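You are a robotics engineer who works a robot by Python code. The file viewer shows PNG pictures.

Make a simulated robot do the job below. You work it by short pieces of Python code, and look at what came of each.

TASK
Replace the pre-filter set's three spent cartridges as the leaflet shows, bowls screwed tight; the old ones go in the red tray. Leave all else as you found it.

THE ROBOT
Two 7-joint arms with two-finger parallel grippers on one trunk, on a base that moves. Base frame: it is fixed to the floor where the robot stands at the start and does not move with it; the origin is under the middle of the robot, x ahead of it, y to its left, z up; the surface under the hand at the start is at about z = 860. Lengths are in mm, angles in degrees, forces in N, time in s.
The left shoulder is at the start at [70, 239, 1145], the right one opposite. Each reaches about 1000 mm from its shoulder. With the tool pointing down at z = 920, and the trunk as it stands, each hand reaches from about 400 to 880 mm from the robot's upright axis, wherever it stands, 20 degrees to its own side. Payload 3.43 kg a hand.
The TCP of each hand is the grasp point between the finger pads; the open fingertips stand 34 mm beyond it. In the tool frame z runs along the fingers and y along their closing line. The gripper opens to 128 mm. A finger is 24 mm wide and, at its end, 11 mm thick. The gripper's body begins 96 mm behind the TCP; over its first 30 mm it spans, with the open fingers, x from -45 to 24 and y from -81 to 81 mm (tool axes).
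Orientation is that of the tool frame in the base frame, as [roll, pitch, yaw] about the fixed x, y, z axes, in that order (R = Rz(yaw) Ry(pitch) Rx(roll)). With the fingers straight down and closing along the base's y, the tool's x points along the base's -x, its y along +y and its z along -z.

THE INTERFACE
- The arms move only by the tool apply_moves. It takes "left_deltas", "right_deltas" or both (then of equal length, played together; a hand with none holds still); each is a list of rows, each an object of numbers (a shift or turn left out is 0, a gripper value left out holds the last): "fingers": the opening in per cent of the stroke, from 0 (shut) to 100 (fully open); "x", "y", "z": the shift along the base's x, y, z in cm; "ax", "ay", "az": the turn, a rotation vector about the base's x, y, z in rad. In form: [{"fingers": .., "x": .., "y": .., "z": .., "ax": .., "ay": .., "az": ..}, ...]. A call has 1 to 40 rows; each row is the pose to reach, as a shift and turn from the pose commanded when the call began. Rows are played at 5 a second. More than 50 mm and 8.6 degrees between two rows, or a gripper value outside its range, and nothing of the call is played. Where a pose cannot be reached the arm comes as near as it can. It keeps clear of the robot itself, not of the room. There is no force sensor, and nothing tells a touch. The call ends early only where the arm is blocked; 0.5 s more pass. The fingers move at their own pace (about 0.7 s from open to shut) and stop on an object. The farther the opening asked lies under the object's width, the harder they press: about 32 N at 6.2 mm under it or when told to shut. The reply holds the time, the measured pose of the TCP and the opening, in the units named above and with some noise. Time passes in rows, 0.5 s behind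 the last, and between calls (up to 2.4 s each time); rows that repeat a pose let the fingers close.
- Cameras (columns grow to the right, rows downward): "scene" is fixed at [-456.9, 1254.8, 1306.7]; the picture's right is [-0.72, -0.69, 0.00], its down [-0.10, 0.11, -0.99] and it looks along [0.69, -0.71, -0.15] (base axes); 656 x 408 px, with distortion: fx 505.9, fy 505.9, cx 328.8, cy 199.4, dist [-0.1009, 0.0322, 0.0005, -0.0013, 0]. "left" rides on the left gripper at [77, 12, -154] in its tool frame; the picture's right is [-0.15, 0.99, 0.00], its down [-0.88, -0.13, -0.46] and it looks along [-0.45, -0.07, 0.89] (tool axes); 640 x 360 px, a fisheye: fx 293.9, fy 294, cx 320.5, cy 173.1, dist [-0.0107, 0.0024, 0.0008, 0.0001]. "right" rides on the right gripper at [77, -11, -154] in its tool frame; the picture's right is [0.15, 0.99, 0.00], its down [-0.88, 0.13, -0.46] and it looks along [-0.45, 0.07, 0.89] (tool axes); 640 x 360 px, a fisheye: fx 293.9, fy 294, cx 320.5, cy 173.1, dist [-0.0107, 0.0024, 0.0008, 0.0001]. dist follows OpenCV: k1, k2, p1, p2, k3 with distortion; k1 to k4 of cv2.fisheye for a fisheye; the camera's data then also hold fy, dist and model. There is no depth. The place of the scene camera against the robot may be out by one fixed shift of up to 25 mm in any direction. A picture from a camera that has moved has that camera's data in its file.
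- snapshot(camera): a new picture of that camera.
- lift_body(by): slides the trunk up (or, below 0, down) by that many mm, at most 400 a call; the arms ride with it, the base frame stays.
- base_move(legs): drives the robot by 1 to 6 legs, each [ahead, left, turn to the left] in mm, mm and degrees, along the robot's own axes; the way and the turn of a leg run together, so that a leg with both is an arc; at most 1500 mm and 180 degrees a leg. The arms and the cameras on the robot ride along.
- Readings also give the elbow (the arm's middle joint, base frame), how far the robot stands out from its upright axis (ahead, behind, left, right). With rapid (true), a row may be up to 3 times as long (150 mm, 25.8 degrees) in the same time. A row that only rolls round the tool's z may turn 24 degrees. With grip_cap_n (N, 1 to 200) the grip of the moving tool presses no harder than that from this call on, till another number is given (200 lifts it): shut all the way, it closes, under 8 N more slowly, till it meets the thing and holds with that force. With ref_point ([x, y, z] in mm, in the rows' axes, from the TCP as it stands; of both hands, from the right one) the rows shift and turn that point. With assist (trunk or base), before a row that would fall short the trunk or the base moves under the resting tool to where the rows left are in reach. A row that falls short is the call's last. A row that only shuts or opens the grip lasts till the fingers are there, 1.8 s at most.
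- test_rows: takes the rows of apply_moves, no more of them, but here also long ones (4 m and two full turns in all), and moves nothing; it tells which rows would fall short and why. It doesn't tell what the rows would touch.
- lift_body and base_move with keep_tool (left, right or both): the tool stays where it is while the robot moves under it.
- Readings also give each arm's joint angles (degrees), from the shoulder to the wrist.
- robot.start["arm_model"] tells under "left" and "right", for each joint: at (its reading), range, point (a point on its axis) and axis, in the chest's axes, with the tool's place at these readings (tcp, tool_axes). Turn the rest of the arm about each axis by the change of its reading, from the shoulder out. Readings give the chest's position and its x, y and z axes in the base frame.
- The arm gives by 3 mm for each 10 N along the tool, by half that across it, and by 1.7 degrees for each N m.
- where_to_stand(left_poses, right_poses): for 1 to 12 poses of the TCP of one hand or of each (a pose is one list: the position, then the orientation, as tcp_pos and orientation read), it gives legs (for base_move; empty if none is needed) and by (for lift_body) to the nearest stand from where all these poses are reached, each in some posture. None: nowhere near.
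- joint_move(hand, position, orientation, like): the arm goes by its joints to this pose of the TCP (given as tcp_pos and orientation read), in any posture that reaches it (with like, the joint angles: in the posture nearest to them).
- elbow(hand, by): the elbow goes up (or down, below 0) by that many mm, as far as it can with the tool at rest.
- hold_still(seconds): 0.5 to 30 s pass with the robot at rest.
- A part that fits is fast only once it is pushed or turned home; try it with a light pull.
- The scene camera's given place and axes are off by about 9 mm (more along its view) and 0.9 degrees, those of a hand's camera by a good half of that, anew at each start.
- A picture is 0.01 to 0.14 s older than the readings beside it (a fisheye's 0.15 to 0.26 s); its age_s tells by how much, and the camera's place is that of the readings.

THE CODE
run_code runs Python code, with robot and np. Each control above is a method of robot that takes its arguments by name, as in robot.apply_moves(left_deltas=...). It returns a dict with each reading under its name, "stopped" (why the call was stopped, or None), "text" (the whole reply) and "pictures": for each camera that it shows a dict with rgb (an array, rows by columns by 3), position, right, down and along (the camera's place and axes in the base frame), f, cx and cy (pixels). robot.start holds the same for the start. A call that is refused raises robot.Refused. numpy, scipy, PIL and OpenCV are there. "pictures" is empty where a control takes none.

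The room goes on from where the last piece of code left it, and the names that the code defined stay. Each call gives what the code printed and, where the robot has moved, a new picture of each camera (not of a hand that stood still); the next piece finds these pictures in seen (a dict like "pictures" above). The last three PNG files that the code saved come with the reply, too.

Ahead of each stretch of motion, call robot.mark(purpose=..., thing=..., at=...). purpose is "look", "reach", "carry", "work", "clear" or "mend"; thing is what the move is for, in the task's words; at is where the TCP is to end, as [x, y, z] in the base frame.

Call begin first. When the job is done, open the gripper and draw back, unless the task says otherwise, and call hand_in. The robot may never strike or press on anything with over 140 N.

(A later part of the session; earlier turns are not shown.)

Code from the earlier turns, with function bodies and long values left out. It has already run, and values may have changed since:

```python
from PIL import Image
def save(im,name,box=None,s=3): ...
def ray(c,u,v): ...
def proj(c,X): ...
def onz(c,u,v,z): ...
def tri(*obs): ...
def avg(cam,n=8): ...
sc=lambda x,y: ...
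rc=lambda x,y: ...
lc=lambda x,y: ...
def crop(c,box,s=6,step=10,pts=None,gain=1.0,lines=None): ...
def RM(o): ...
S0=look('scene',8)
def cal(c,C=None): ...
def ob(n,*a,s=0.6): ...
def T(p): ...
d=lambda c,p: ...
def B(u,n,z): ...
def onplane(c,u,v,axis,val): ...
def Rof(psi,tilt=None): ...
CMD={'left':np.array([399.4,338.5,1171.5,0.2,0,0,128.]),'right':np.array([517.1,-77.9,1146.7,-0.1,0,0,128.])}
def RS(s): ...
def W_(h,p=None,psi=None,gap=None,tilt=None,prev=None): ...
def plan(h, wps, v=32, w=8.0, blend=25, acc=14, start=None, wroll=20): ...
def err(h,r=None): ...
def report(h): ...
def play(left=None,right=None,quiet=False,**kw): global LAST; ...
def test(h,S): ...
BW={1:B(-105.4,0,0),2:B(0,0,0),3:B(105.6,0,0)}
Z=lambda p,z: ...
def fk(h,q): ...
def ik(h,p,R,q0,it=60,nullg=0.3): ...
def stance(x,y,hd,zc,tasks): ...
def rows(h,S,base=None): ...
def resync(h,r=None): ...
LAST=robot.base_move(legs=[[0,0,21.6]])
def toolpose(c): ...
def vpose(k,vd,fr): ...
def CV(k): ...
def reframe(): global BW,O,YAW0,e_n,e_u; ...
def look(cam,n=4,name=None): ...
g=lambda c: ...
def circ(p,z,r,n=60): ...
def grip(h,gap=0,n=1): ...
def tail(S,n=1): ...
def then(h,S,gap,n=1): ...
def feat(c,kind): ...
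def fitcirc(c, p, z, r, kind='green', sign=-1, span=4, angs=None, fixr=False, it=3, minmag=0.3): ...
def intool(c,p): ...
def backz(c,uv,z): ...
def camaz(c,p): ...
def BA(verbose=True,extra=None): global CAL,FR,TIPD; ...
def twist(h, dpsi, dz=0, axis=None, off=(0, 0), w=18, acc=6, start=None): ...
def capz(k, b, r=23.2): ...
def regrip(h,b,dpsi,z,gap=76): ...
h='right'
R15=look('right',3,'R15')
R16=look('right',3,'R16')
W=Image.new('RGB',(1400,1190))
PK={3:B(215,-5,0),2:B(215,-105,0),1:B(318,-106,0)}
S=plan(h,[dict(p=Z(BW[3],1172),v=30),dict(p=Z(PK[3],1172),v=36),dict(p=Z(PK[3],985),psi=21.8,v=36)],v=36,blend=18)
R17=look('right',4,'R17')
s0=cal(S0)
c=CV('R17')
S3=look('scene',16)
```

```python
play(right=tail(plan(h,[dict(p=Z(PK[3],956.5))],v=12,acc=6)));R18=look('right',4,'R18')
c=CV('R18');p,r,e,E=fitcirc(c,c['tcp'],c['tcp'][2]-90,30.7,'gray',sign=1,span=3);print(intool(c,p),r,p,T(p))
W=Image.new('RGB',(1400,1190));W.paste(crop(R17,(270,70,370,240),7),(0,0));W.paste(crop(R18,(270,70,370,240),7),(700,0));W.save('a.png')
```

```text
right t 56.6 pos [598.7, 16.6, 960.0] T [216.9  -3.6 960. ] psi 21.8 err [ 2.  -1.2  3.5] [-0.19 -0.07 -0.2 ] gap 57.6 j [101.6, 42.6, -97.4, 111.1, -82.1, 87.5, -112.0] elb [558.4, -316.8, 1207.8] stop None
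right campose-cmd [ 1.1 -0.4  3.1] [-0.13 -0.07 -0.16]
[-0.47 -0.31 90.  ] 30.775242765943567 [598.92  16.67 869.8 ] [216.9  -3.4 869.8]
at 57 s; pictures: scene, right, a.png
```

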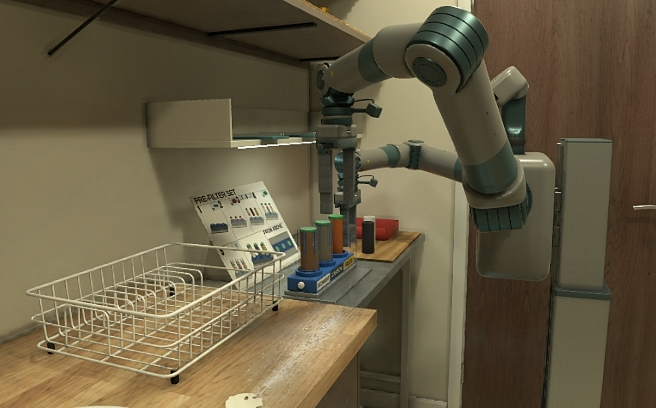

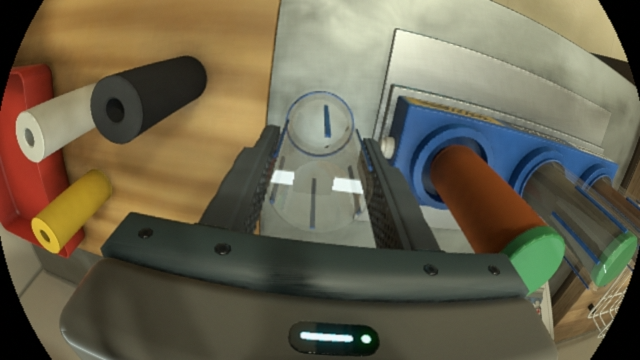

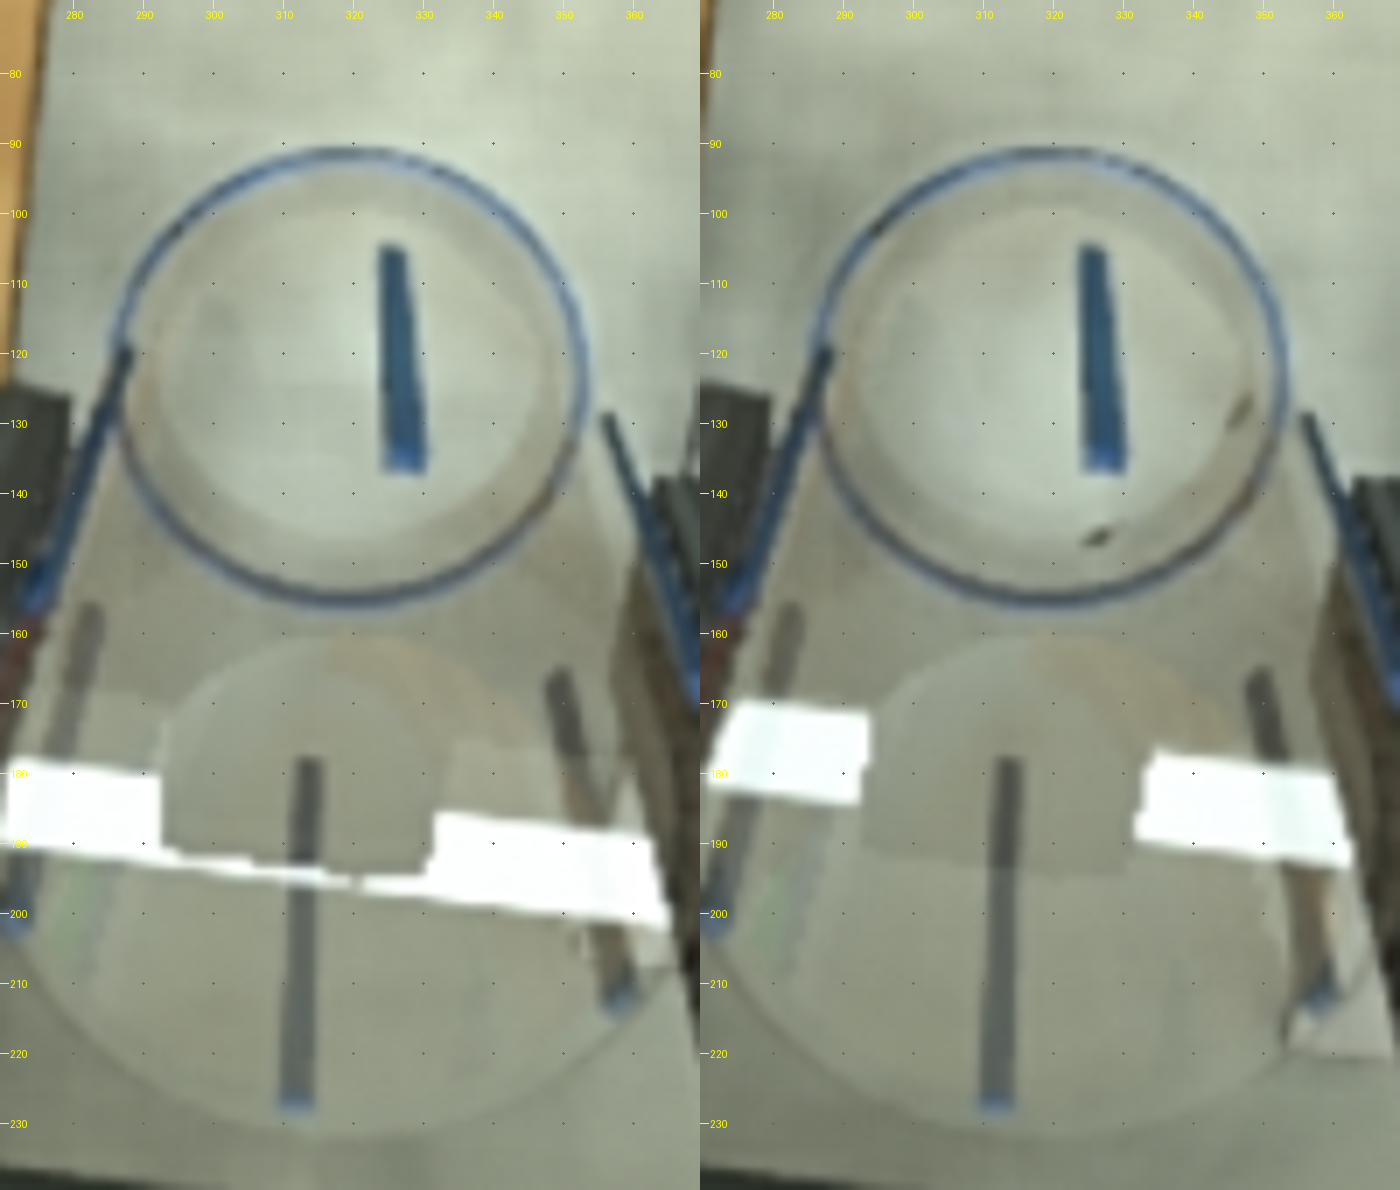

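```python
PARK={3:dict(p=p.copy(),z=959.8)}
robot.mark(purpose='clear',thing='bowl of the resin stage',at=Z(PK[3],1085).tolist())
play(right=np.array([W_(h,Z(PK[3],958.5),gap=80)]),quiet=True)
robot.mark(purpose='reach',thing='bowl of the carbon stage',at=Z(BW[2],1015).tolist())
S=plan(h,[dict(p=Z(PK[3],1098),psi=15),dict(p=Z(BW[2],1098),psi=-62),dict(p=Z(BW[2],1015),psi=-67,v=26)],v=36,blend=20,w=8.3)
play(right=then(h,tail(S),0));Ra=look('right',3,'Ra');capz('Ra',2)
```

```text
right t 62.4 pos [522.6, 219.2, 1015.7] T [   0.5    1.1 1015.7] psi -67.0 err [ 1.2 -0.1  0.7] [-0.09 -0.04  0.1 ] gap 57.4 j [114.1, 13.8, -105.7, 96.7, -67.5, 78.5, -13.9] elb [542.8, -115.6, 1308.3] stop None
right campose-cmd [ 0.2  0.6 -0. ] [-0.06  0.01  0.18]
Ra cap at given z [  0.48   0.05 -20.27] 22.95 by size [ -0.37   0.17 -18.77] tcp [ 522.09  219.54 1015.33]
at 62 s; pictures: scene, right
```

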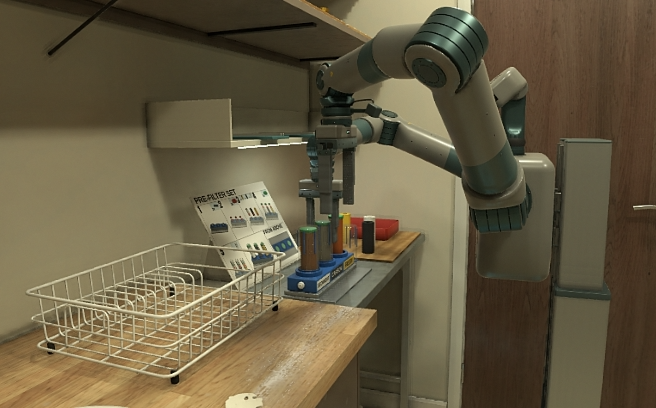

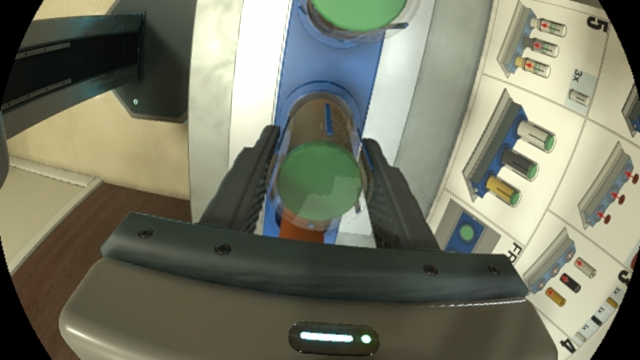

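```python
def rewind(h,b,dpsi,z,gap=76):
    s=W_(h,gap=gap);s2=W_(h,Z(BW[b],z),gap=gap)
    return then(h,np.concatenate([[s],twist(h,dpsi,0,w=23.5,acc=7.5,start=s2)]),0)
def unscrew(b,first,n=3,st=320):
    z=CMD[h][2]+first/120
    play(right=twist(h,first,first/120,w=20,acc=5))
    for i in range(n):
        play(right=rewind(h,b,-st,z),quiet=True);g=LAST['right_finger_gap']
        assert 55<g<60,g
        z+=st/120;play(right=twist(h,st,st/120+(3.5 if i==n-1 else 0),w=21,acc=6))
robot.mark(purpose='work',thing='bowl of the carbon stage',at=Z(BW[2],1028).tolist())
unscrew(2,150);Rb=look('right',3,'Rb');capz('Rb',2)
W=Image.new('RGB',(1400,1190));W.paste(crop(Ra,(270,70,370,240),7),(0,0));W.paste(crop(Rb,(270,70,370,240),7),(700,0));W.save('a.png')
```

```text
right t 65.3 pos [522.2, 220.2, 1017.1] T [  -0.6    1.1 1017.1] psi 83.0 err [0.8 0.9 0.9] [ 0.08 -0.21  0.1 ] gap 57.4 j [103.3, 15.3, -90.7, 96.8, -77.2, 91.1, -159.6] elb [563.9, -117.1, 1242.5] stop None
right t 74.8 pos [522.8, 218.9, 1020.0] T [   0.9    1.2 1020. ] psi 83.0 err [ 1.4 -0.4  1.1] [-0.21 -0.07 -0.2 ] gap 56.1 j [102.1, 15.1, -89.0, 96.6, -78.1, 92.8, -159.1] elb [567.4, -116.7, 1234.4] stop None
right t 84.2 pos [521.4, 219.1, 1022.7] T [   0.2   -0.  1022.7] psi 83.0 err [ 0.  -0.2  1.1] [ 0.1  -0.01  0.1 ] gap 56.9 j [102.1, 15.2, -88.4, 96.4, -78.0, 93.2, -159.4] elb [569.8, -114.2, 1235.2] stop None
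right t 93.7 pos [521.7, 219.0, 1030.1] T [   0.4    0.2 1030.1] psi 83.0 err [ 0.3 -0.3  2.3] [-0.31 -0.06 -0.3 ] gap 57.5 j [102.7, 15.0, -88.0, 96.0, -77.5, 94.1, -159.2] elb [563.1, -117.3, 1235.5] stop None
right campose-cmd [ 0.3 -0.7  0.5] [-0.39 -0.09 -0.37]
Rb cap at given z [-0.22  0.91 -6.42] 23.11 by size [-0.52  0.96 -5.82] tcp [ 521.7   218.81 1029.18]
at 94 s; pictures: scene, right, a.png
```

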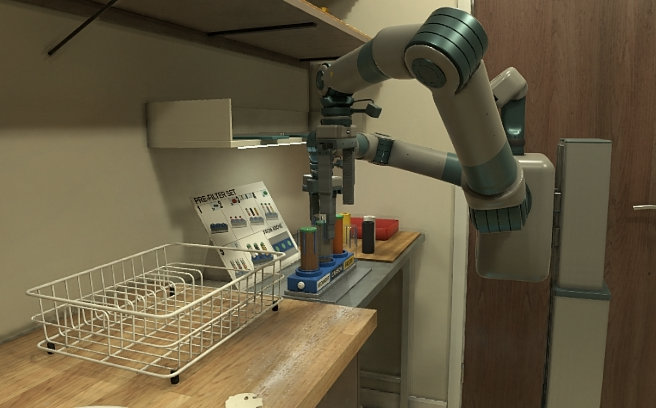

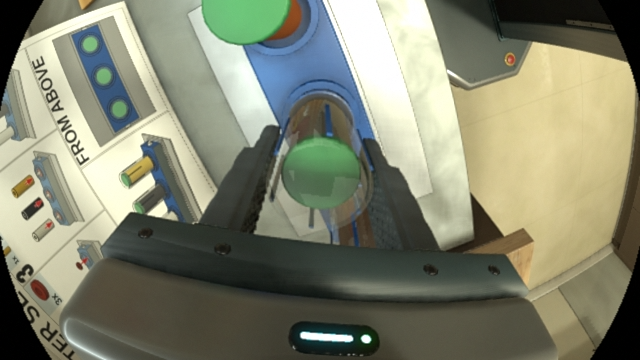

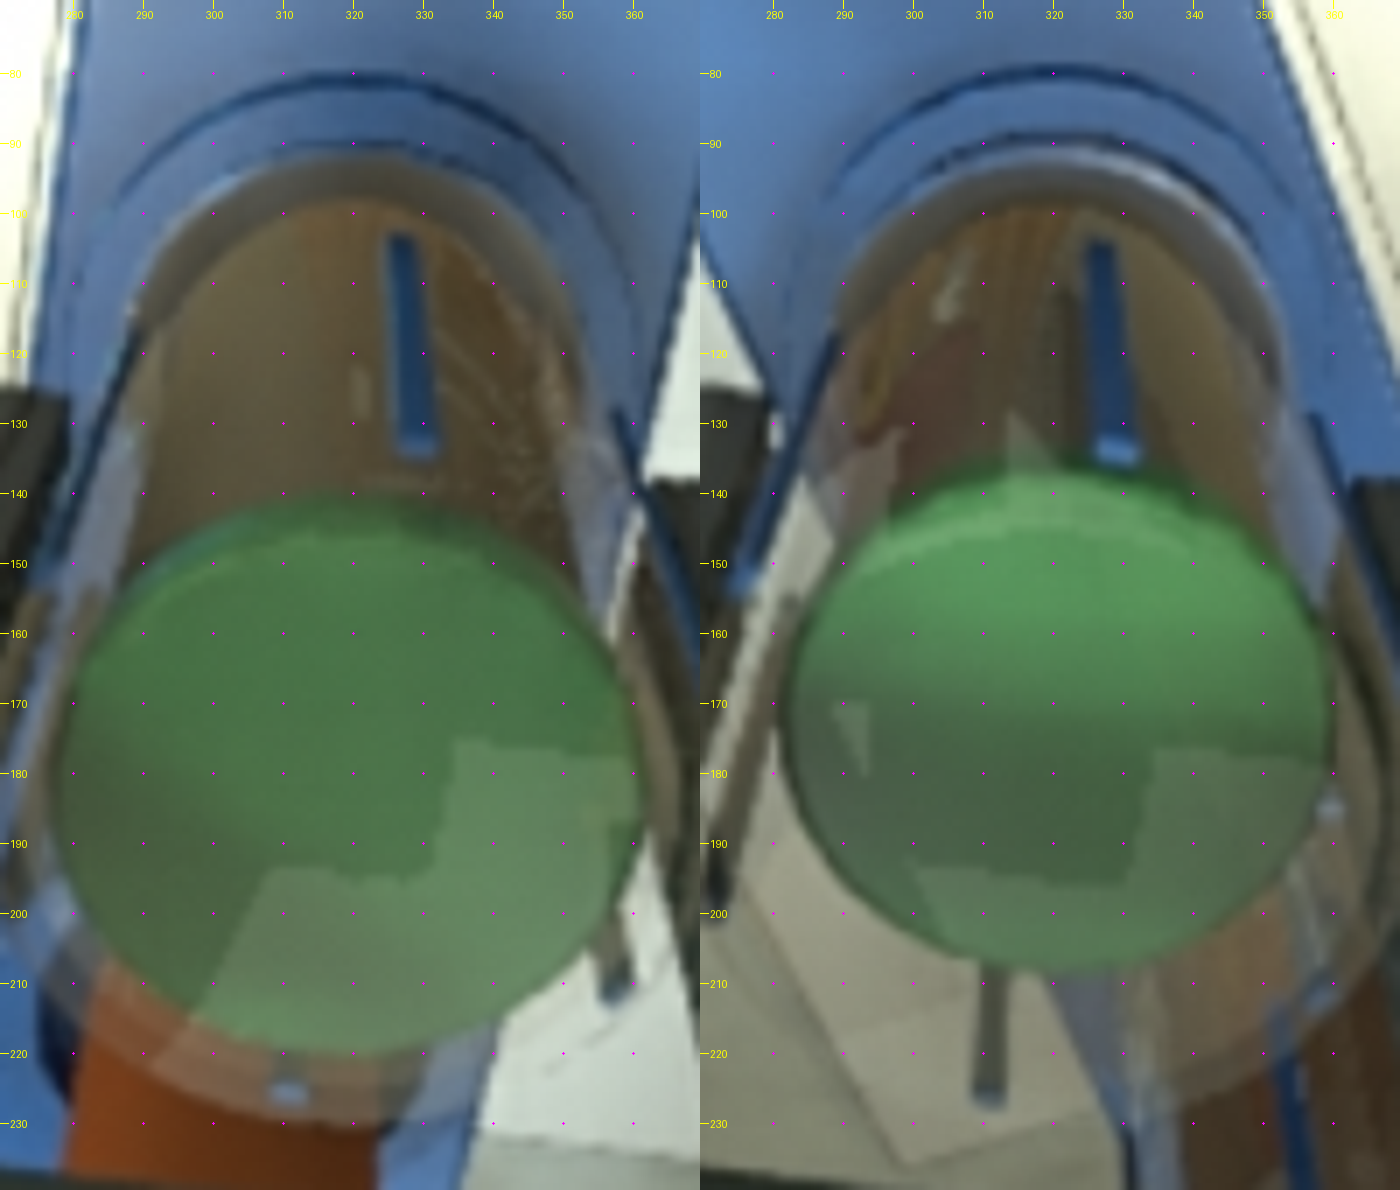

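```python
robot.mark(purpose='carry',thing='bowl of the carbon stage',at=Z(PK[2],959).tolist())
S=plan(h,[dict(p=Z(BW[2],1172),psi=70,v=30),dict(p=Z(PK[2],1172),psi=30,v=40),dict(p=Z(PK[2],975),psi=21.8,v=36),dict(p=Z(PK[2],957),v=10)],v=40,blend=18)
play(right=tail(S));Rc=look('right',4,'Rc')
c=CV('Rc');p,r,e,E=fitcirc(c,c['tcp'],c['tcp'][2]-90,30.7,'gray',sign=1,span=3);print(intool(c,p),r,p,T(p))
```

```text
right t 98.1 pos [504.9, -20.2, 961.1] T [ 216.2 -104.4  961.1] psi 21.8 err [ 1.  -0.8  4.1] [-0.09 -0.04 -0.2 ] gap 57.5 j [103.3, 47.5, -97.2, 129.7, -81.5, 86.6, -98.4] elb [546.1, -353.8, 1215.8] stop None
right campose-cmd [ 1.3 -0.3  1.7] [-0.26  0.01 -0.16]
[ 0.2  -0.19 90.  ] 30.799526767546084 [504.94 -20.45 869.91] [ 216.4 -104.4  869.9]
at 98 s; pictures: scene, right
```

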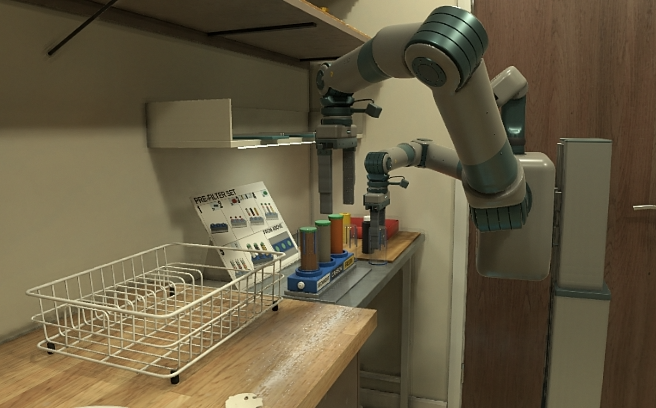

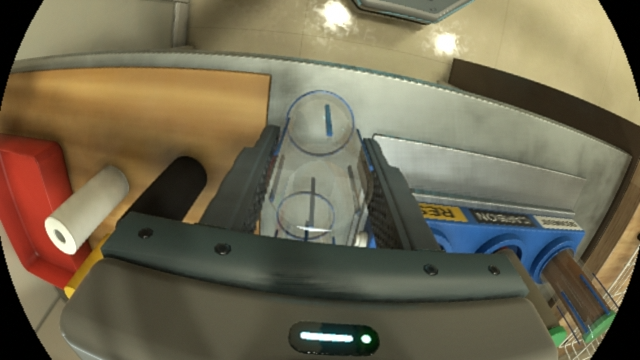

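```python
PARK[2]=dict(p=p.copy(),z=959.9)
robot.mark(purpose='clear',thing='bowl of the carbon stage',at=Z(PK[2],1085).tolist())
play(right=np.array([W_(h,Z(PK[2],958.5),gap=80)]),quiet=True)
robot.mark(purpose='reach',thing='bowl of the sediment stage',at=Z(BW[1],1015).tolist())
S=plan(h,[dict(p=Z(PK[2],1035)),dict(p=B(130,-95,1098),psi=0),dict(p=Z(BW[1],1098),psi=-62),dict(p=Z(BW[1],1015),psi=-67,v=26)],v=40,blend=22,w=8.3)
test(h,S)
play(right=then(h,tail(S),0));Ra=look('right',3,'Ra');capz('Ra',1)
test(h,twist(h,150,1,w=20));test(h,twist(h,-170,1,w=20))
```

```text
every row is in reach
right t 103.8 pos [483.3, 316.4, 1015.5] T [-104.3    0.8 1015.5] psi -67.0 err [ 1.  -0.3  0.5] [-0.  0.  0.] gap 57.9 j [114.5, -0.2, -106.6, 84.4, -63.5, 77.1, -13.1] elb [507.7, -17.8, 1316.0] stop None
right campose-cmd [-0.9  0.9 -0.1] [ 0.05 -0.02 -0.18]
Ra cap at given z [ -0.88   0.26 -20.42] 23.04 by size [ -1.4    0.34 -19.51] tcp [ 482.38  316.96 1015.18]
every row is in reach
every row is in reach
at 104 s; pictures: scene, right
```

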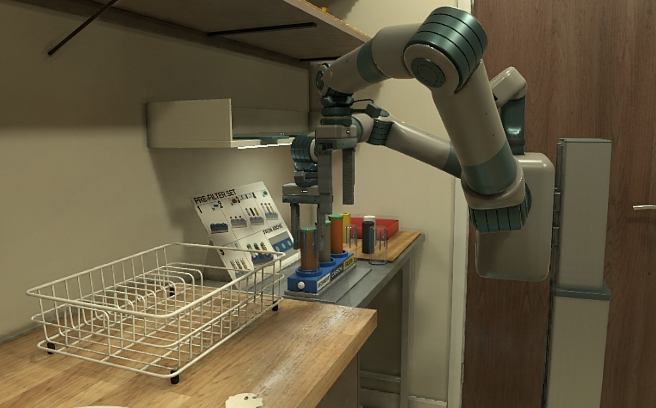

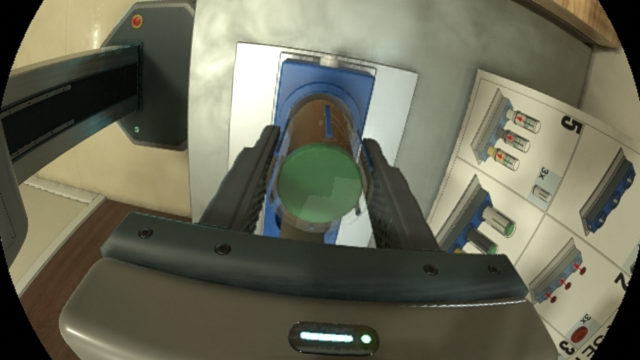

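```python
p1=fitcirc(CV('Ra'),BW[1],1035.6,23.2,angs=camaz(CV('Ra'),BW[1])+np.arange(70,291,5))[0];print(p1,BW[1])
robot.mark(purpose='work',thing='bowl of the sediment stage',at=Z(BW[1],1028).tolist())
unscrew(1,150);Rb=look('right',3,'Rb');capz('Rb',1)
W=Image.new('RGB',(1400,1190));W.paste(crop(Ra,(270,70,370,240),7),(0,0));W.paste(crop(Rb,(270,70,370,240),7),(700,0));W.save('a.png')
```

```text
[ 482.96  316.25 1035.6 ] [482.33 316.66   0.  ]
right t 106.7 pos [482.5, 316.0, 1016.6] T [-104.2   -0.1 1016.6] psi 83.0 err [ 0.2 -0.7  0.4] [0. 0. 0.] gap 57.9 j [103.6, 1.5, -91.4, 84.2, -76.6, 90.3, -158.7] elb [534.9, -18.4, 1243.9] stop None
right t 116.2 pos [483.9, 317.4, 1020.6] T [-105.     1.7 1020.6] psi 83.0 err [1.6 0.7 1.7] [-0.2   0.03 -0.4 ] gap 56.1 j [102.1, 1.4, -88.8, 83.8, -78.1, 92.8, -157.9] elb [536.4, -18.8, 1237.3] stop None
right t 125.6 pos [483.2, 317.6, 1023.7] T [-105.5    1.2 1023.7] psi 83.0 err [0.9 0.9 2.1] [-0.09  0.11 -0.1 ] gap 57.1 j [102.2, 1.4, -88.6, 83.9, -78.2, 92.8, -157.9] elb [533.7, -20.2, 1236.5] stop None
right t 135.6 pos [483.0, 317.5, 1028.3] T [-105.5    0.9 1028.3] psi 83.0 err [0.7 0.8 0.5] [-0.31 -0.06 -0.2 ] gap 57.4 j [102.0, 1.1, -87.2, 83.2, -78.6, 94.6, -158.0] elb [532.7, -16.9, 1236.1] stop None
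right campose-cmd [ 0.6  0.3 -1.5] [-0.39 -0.02 -0.25]
Rb cap at given z [ 1.18  0.07 -8.31] 23.06 by size [ 0.7   0.13 -7.39] tcp [ 482.98  317.21 1027.28]
at 136 s; pictures: scene, right, a.png
```

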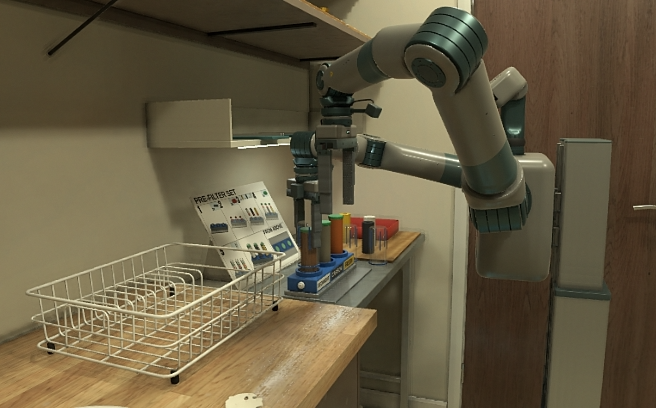

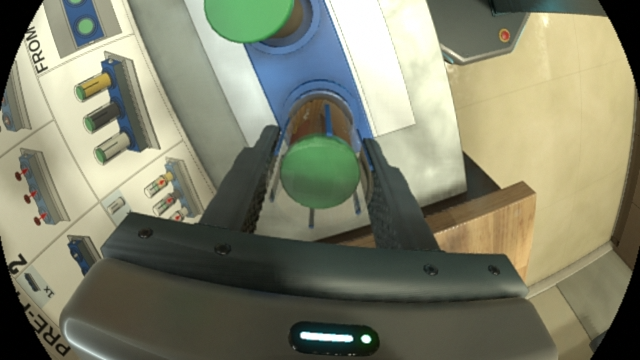

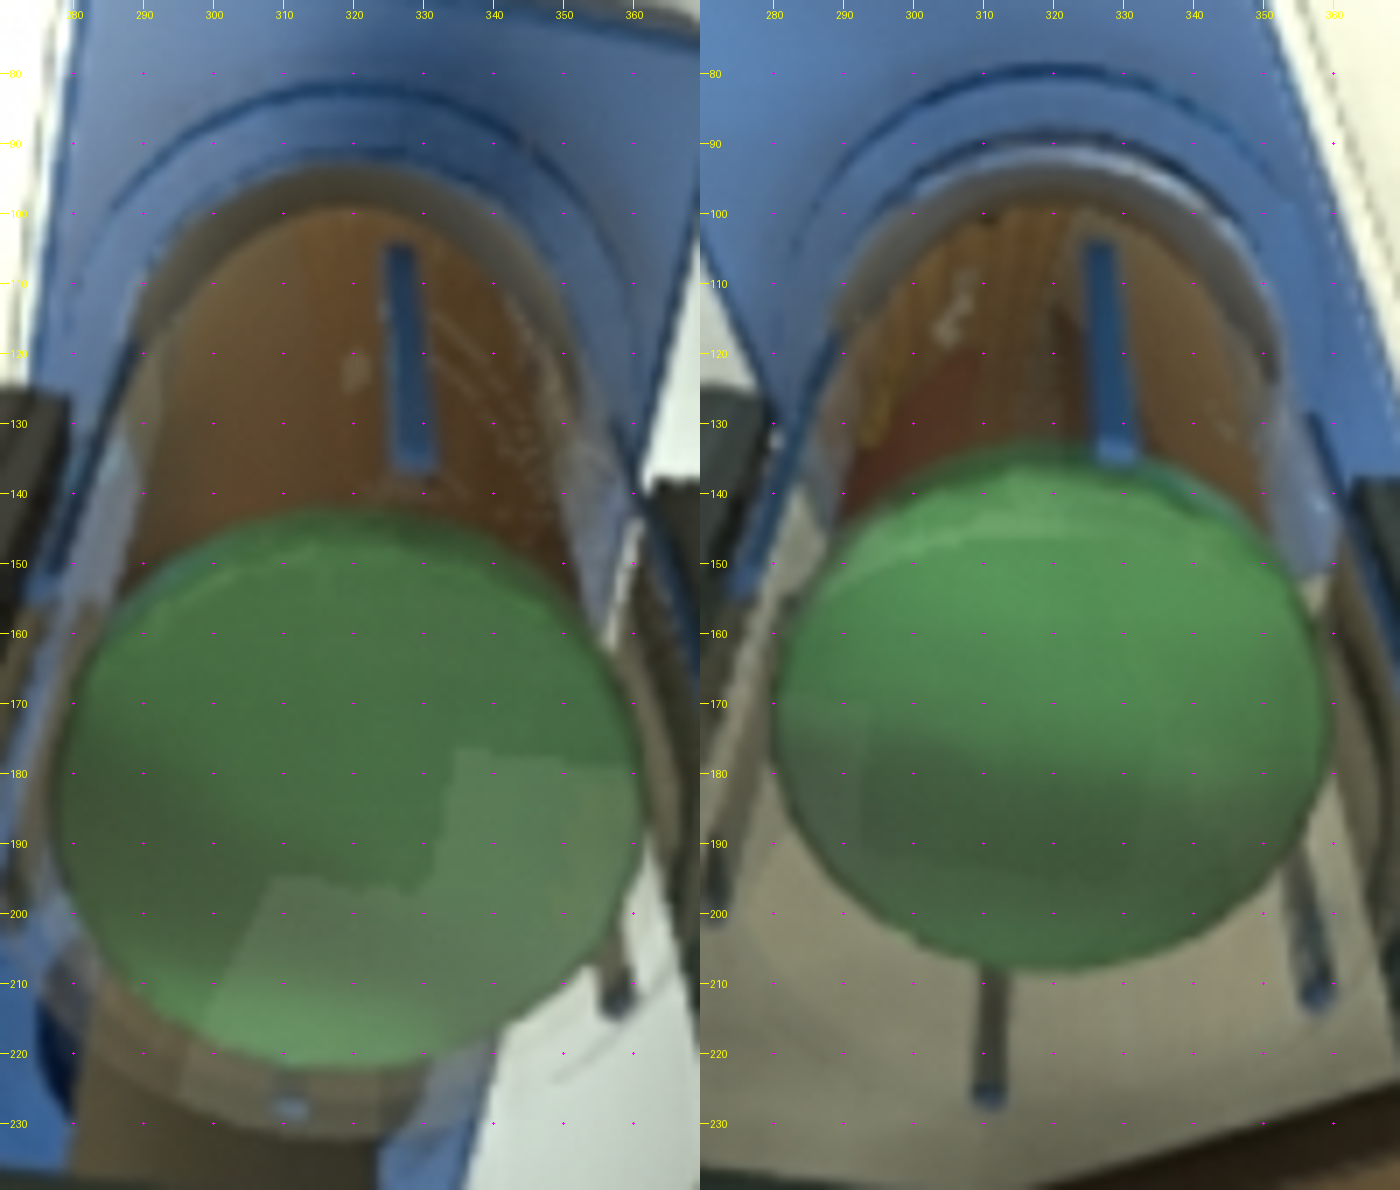

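```python
PK[1]=B(325,-105,0)
robot.mark(purpose='carry',thing='bowl of the sediment stage',at=Z(PK[1],963).tolist())
S=plan(h,[dict(p=Z(BW[1],1172),psi=70,v=30),dict(p=B(150,-75,1172),psi=45,v=45),dict(p=Z(PK[1],1150),psi=28,v=45),dict(p=Z(PK[1],978),psi=21.8,v=36),dict(p=Z(PK[1],961),v=10)],v=45,blend=20)
test(h,S)
play(right=tail(S));Rc=look('right',4,'Rc1')
c=CV('Rc1');p,r,e,E=fitcirc(c,c['tcp'],c['tcp'][2]-90,30.7,'gray',sign=1,span=3);print(intool(c,p),r,p,T(p))
```

```text
every row is in reach
right t 140.8 pos [546.2, -124.1, 969.9] T [ 328.  -104.7  969.9] psi 21.8 err [ 1.4 -2.6  8.9] [-0.28 -0.11  0.1 ] gap 57.4 j [103.8, 63.3, -96.0, 128.2, -81.4, 91.3, -115.2] elb [490.1, -457.9, 1192.4] stop None
right campose-cmd [ 0.1 -2.   7.7] [-0.13  0.04 -0.11]
[ 0.26 -0.46 90.  ] 30.56852158826979 [ 545.56 -124.63  879.28] [ 328.2 -105.5  879.3]
at 141 s; pictures: scene, right
```

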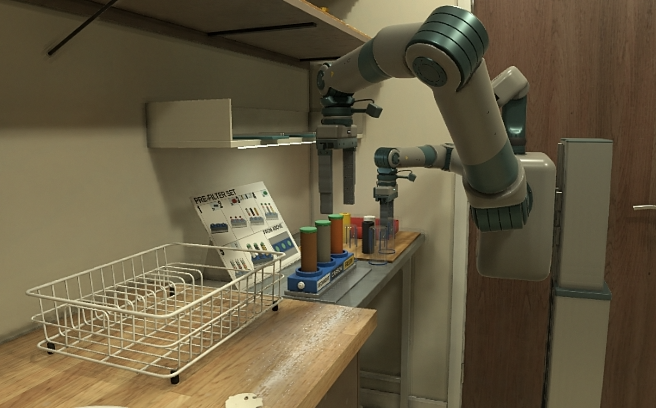

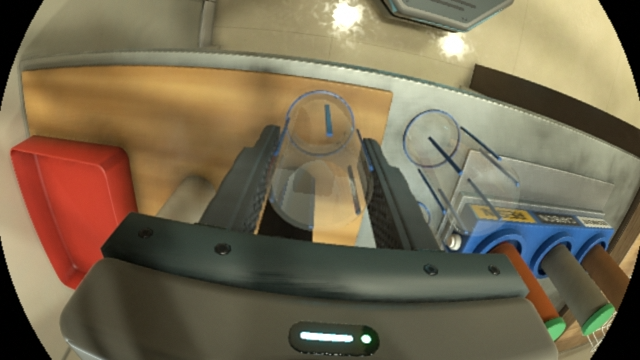

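```python
PARK[1]=dict(p=p.copy(),z=969.3)
robot.mark(purpose='clear',thing='bowl of the sediment stage',at=Z(PK[1],1085).tolist())
play(right=np.array([W_(h,PK[1]+[0.7,-1.3,967.5]),W_(h,PK[1]+[0.7,-1.3,968],gap=76)]),quiet=True)
robot.mark(purpose='reach',thing='green cap of the resin stage',at=Z(BW[3],1066).tolist())
S=plan(h,[dict(p=PK[1]+[0.7,-1.3,1055]),dict(p=B(200,-45,1102),gap=70),dict(p=Z(BW[3],1100),gap=66),dict(p=Z(BW[3],1082),v=15)],v=40,blend=15)
play(right=tail(S));Rd=look('right',4,'Rd');capz('Rd',3)
c=CV('R17');crop(R17,(390,90,560,280),7,gain=1.3,pts=np.concatenate([proj(c,circ(BW[3],z,r,30)) for z,r in((1035.6,23.2),(1029.6,23.2),(923,36),(923,29),(917,21))])).save('a.png')
```

```text
right t 145.8 pos [560.9, 120.3, 1083.3] T [ 106.6   -0.1 1083.3] psi 21.8 err [ 0.5 -1.6  1.3] [-0.5  -0.09  0.  ] gap 66.5 j [110.8, 27.6, -91.3, 100.9, -70.4, 95.0, -106.1] elb [560.2, -214.3, 1286.5] stop None
right campose-cmd [-0.6 -1.1 -0.6] [-0.45  0.13 -0.03]
Rd cap at given z [ 0.52 -0.17 46.78] 23.04 by size [-0.   -0.1  48.16] tcp [ 560.33  120.53 1082.37]
at 146 s; pictures: scene, right, a.png
```

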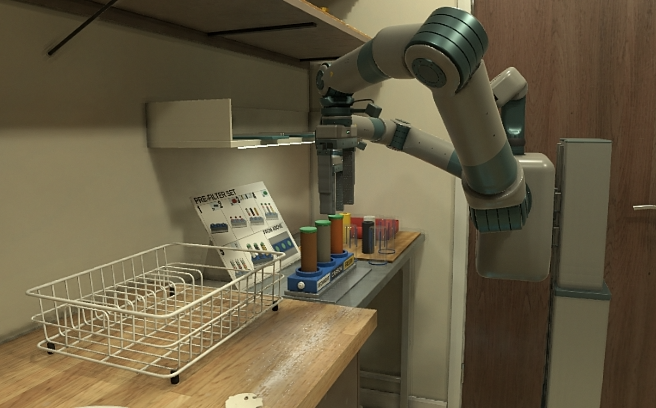

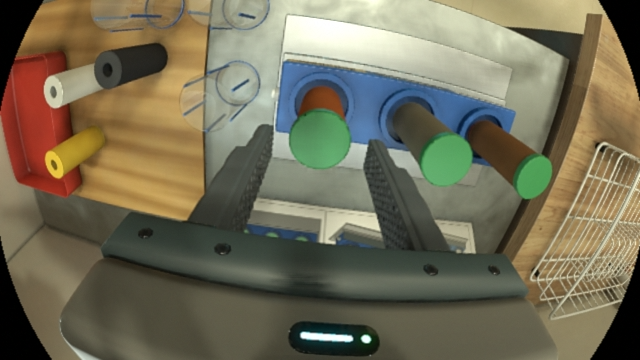

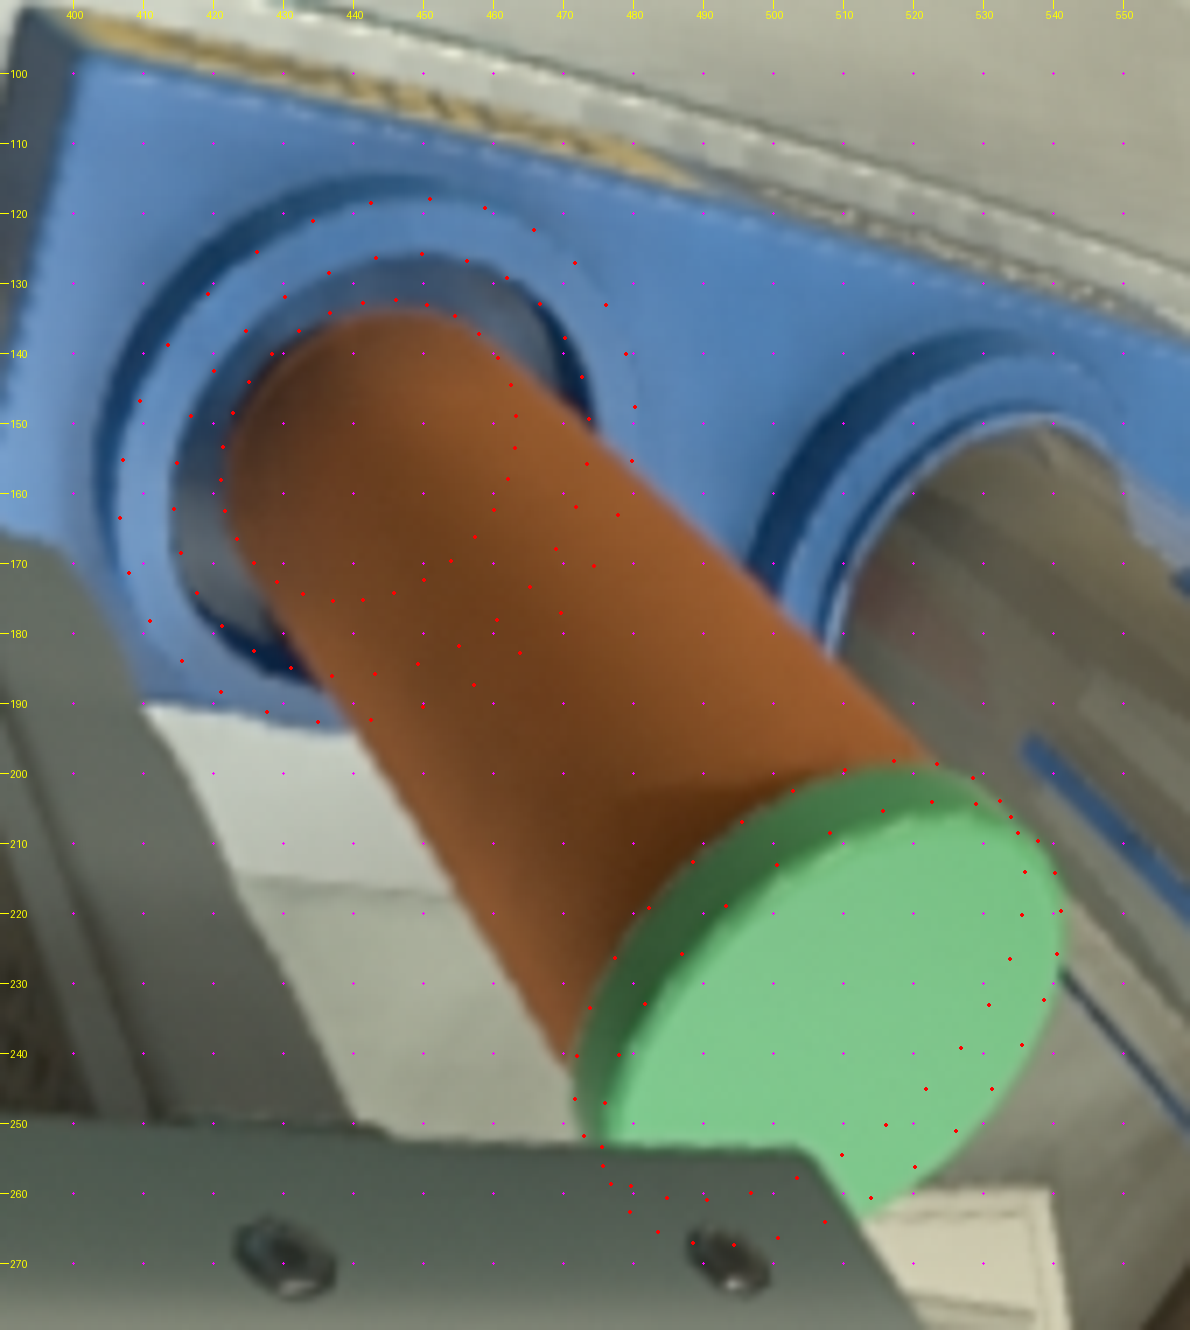

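```python
TL=(0.3,0)
S=plan(h,[dict(p=Z(BW[3],1066),tilt=TL)],v=12,acc=6)
play(right=then(h,tail(S),0));Re=look('right',4,'Re');capz('Re',3)
robot.mark(purpose='carry',thing='green cap of the resin stage',at=B(105,-85,900).tolist())
play(right=tail(plan(h,[dict(p=Z(BW[3],1086))],v=10,acc=5)));Rf=look('right',4,'Rf');S4=look('scene',10)
W=Image.new('RGB',(1400,1190));W.paste(crop(Re,(270,60,370,230),7),(0,0));W.paste(crop(Rf,(270,60,370,230),7),(700,0));W.save('a.png')
crop(S4,(310,190,370,265),14,gain=1.2).save('b.png')
```

```text
right t 148.1 pos [559.8, 122.1, 1067.2] T [ 104.5   -0.5 1067.2] psi 21.8 err [-0.6  0.2  1.2] [-0.24  0.13  0.  ] gap 45.5 j [109.3, 28.0, -91.6, 102.0, -71.8, 93.6, -105.6] elb [564.7, -218.5, 1270.7] stop None
right campose-cmd [ 0.   1.2 -0.3] [-0.3   0.16 -0.03]
Re cap at given z [ 0.57  0.11 30.86] 23.49 by size [ 1.58 -0.03 28.44] tcp [ 560.11  122.59 1066.46]
right t 149.4 pos [562.5, 121.3, 1087.9] T [ 106.2    1.7 1087.9] psi 21.8 err [ 2.1 -0.6  1.9] [-0.34  0.09  0.  ] gap 45.5 j [110.9, 27.8, -91.4, 100.8, -70.3, 94.5, -106.3] elb [562.1, -215.9, 1285.7] stop None
right campose-cmd [-0.6 -0.2 -1.6] [-0.3   0.18 -0.07]
at 149 s; pictures: scene, right, a.png, b.png
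```

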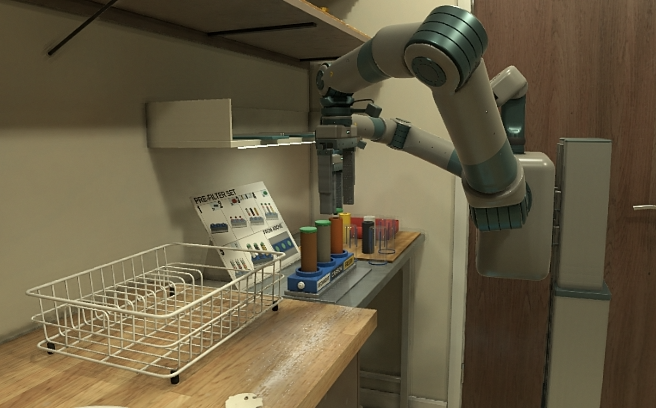

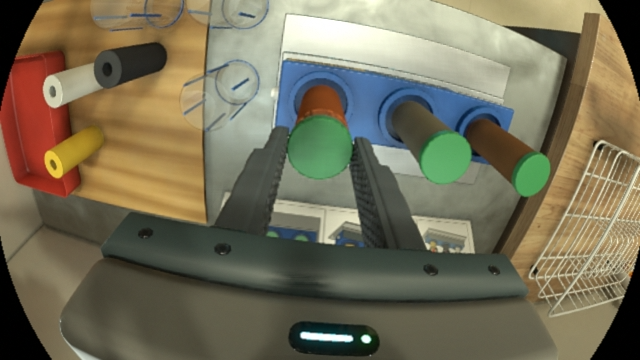

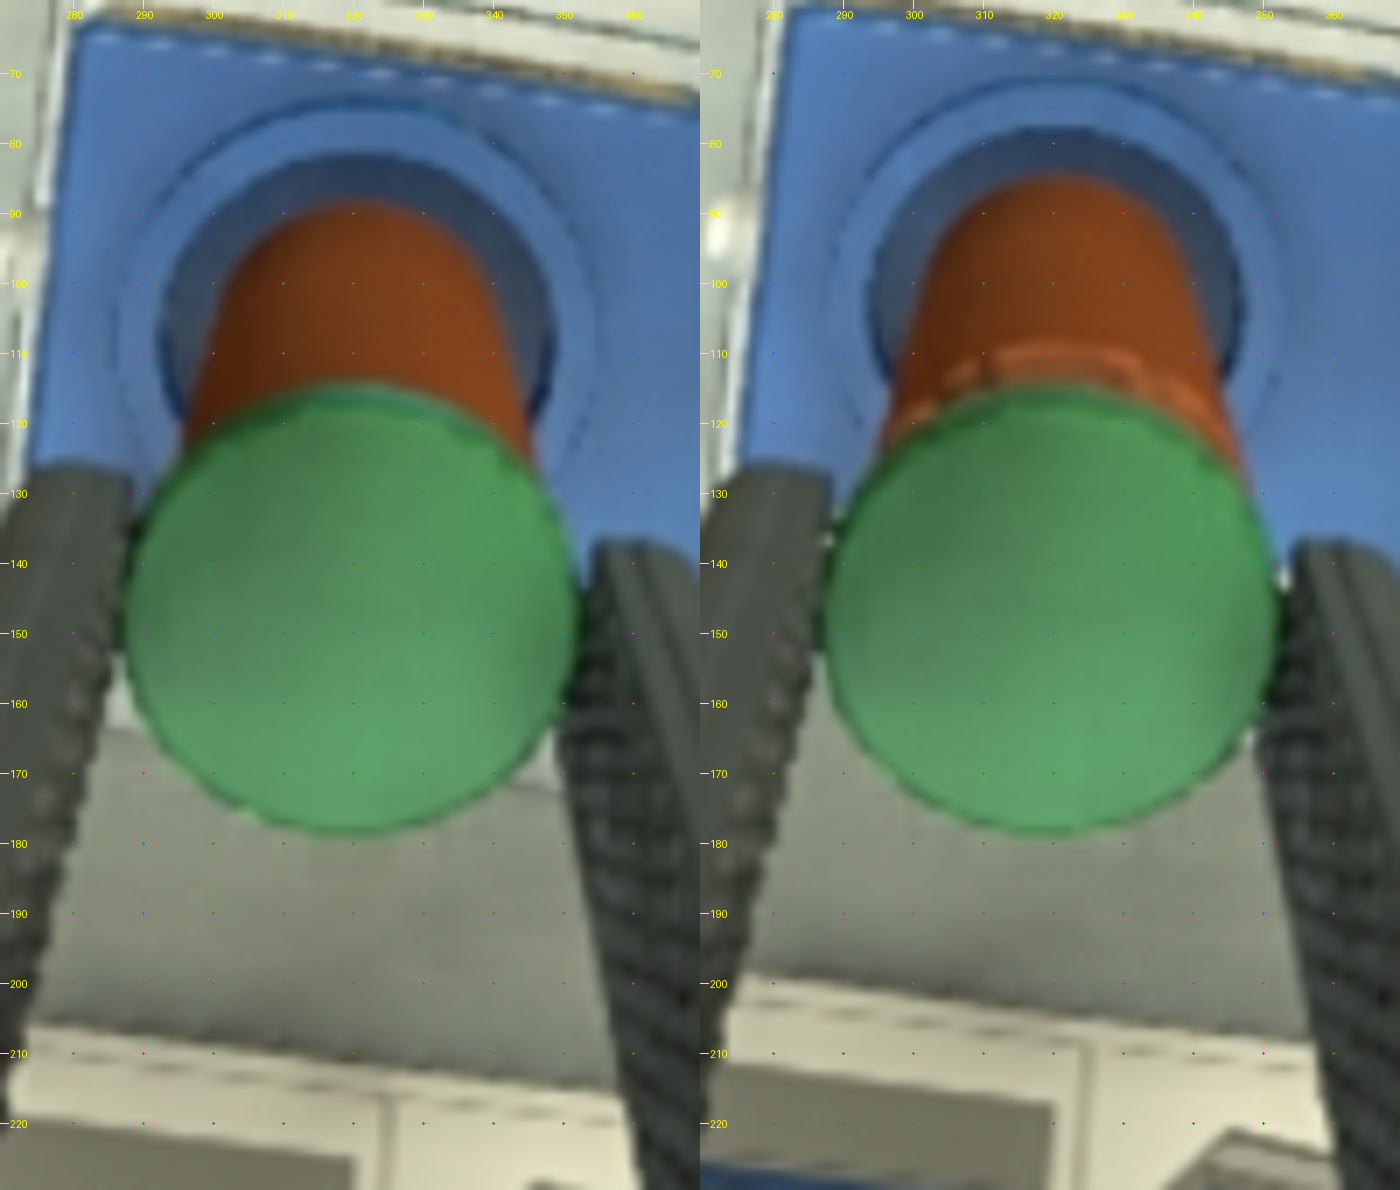

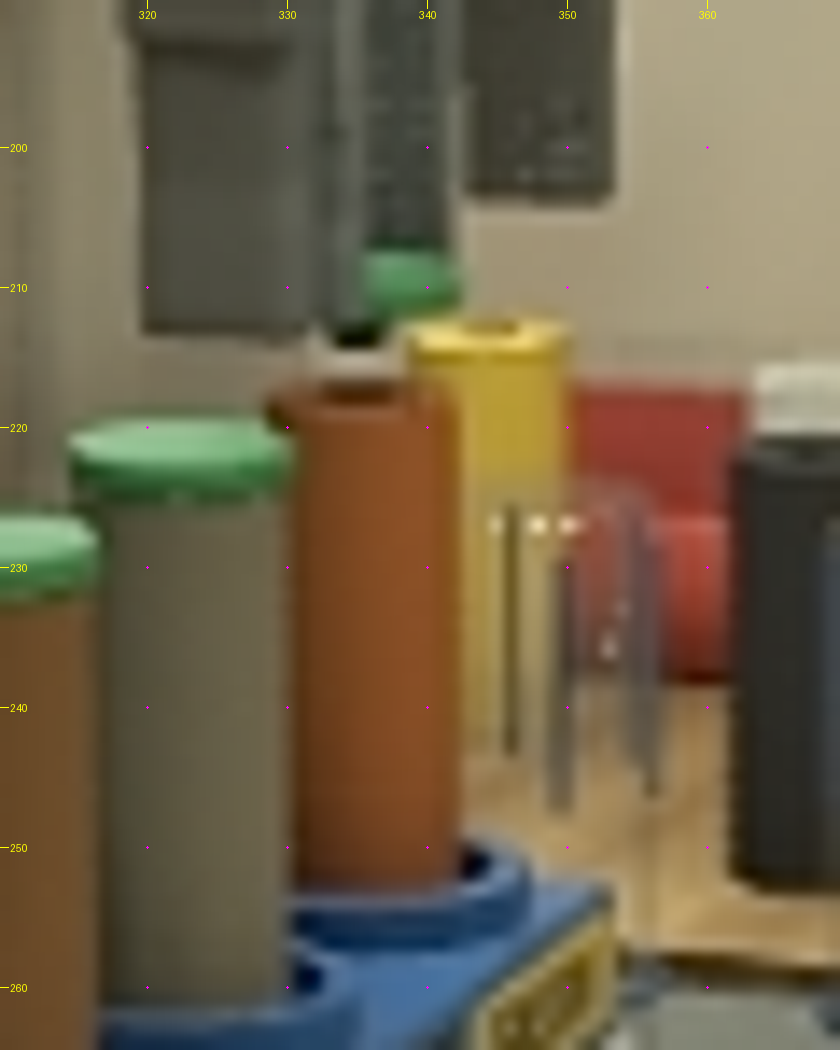

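```python
CP={3:B(92,-86,0),2:B(0,-86,0),1:B(-92,-86,0)}
S=plan(h,[dict(p=Z(CP[3],1088)),dict(p=Z(CP[3],922))],v=36,blend=30)
play(right=tail(S));Rg=look('right',4,'Rg');S4=look('scene',16);c=CV('Rg')
crop(S4,(335,240,385,285),22,gain=1.3,pts=[proj(s0,Z(c['tcp'],z)) for z in(891,885,880,875,870,865,861)]).save('a.png');print(c['tcp'])
```

```text
right t 151.7 pos [478.1, 101.1, 922.9] T [ 93.6 -84.1 922.9] psi 21.8 err [ 2.3 -0.8  0.9] [-0.24  0.13  0.  ] gap 45.5 j [100.1, 29.0, -99.4, 121.9, -84.9, 81.5, -88.1] elb [578.4, -221.3, 1207.2] stop None
right campose-cmd [ 0.4 -0.3  1.3] [-0.22  0.22 -0.14]
[477.15 101.32 923.1 ]
at 152 s; pictures: scene, right, a.png
```

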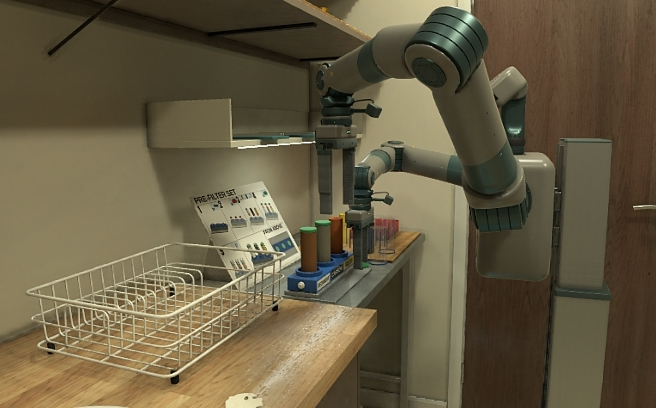

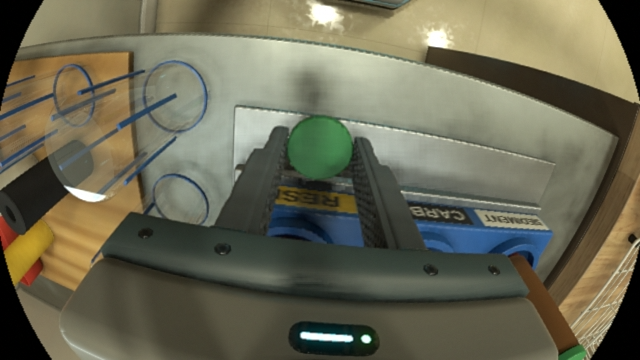

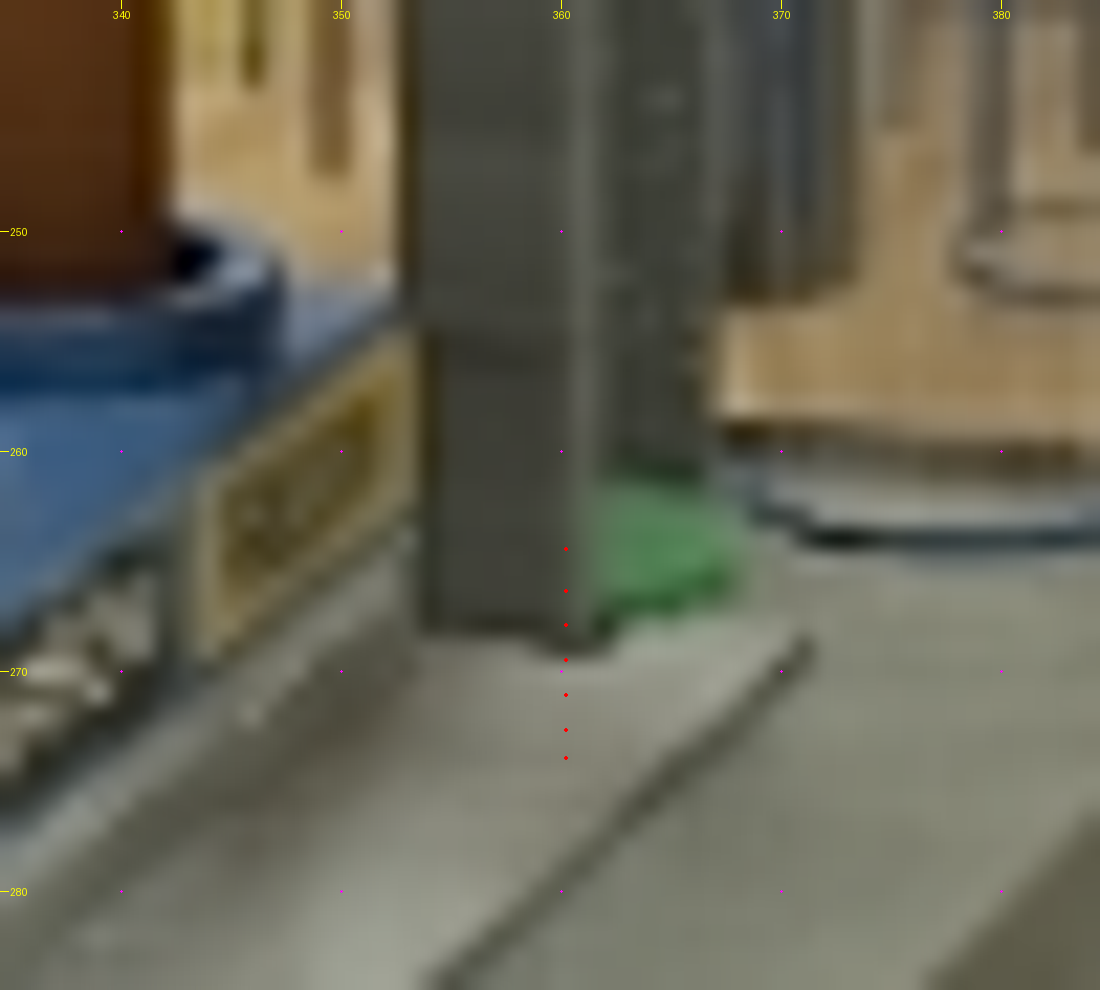

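```python
play(right=tail(plan(h,[dict(p=Z(CP[3],904.5))],v=8,acc=4)));Rh=look('right',4,'Rh')
W=Image.new('RGB',(1400,840));W.paste(crop(Rg,(270,80,370,200),7),(0,0));W.paste(crop(Rh,(270,80,370,200),7),(700,0));W.save('a.png')
S4=look('scene',16);crop(S4,(335,245,385,285),16,gain=1.3,pts=[proj(s0,Z(Rh['tcp'],z)) for z in(875,870,865,861)]).save('b.png')
```

```text
right t 153.0 pos [476.8, 101.6, 908.6] T [ 92.6 -85.1 908.6] psi 21.8 err [ 1.  -0.3  4.1] [-0.3 -0.   0. ] gap 45.5 j [98.6, 29.0, -100.2, 122.1, -87.0, 80.8, -87.7] elb [581.4, -218.3, 1198.8] stop None
right campose-cmd [ 0.6 -2.   2.3] [-0.26  0.08 -0.06]
at 153 s; pictures: scene, right, a.png, b.png
```

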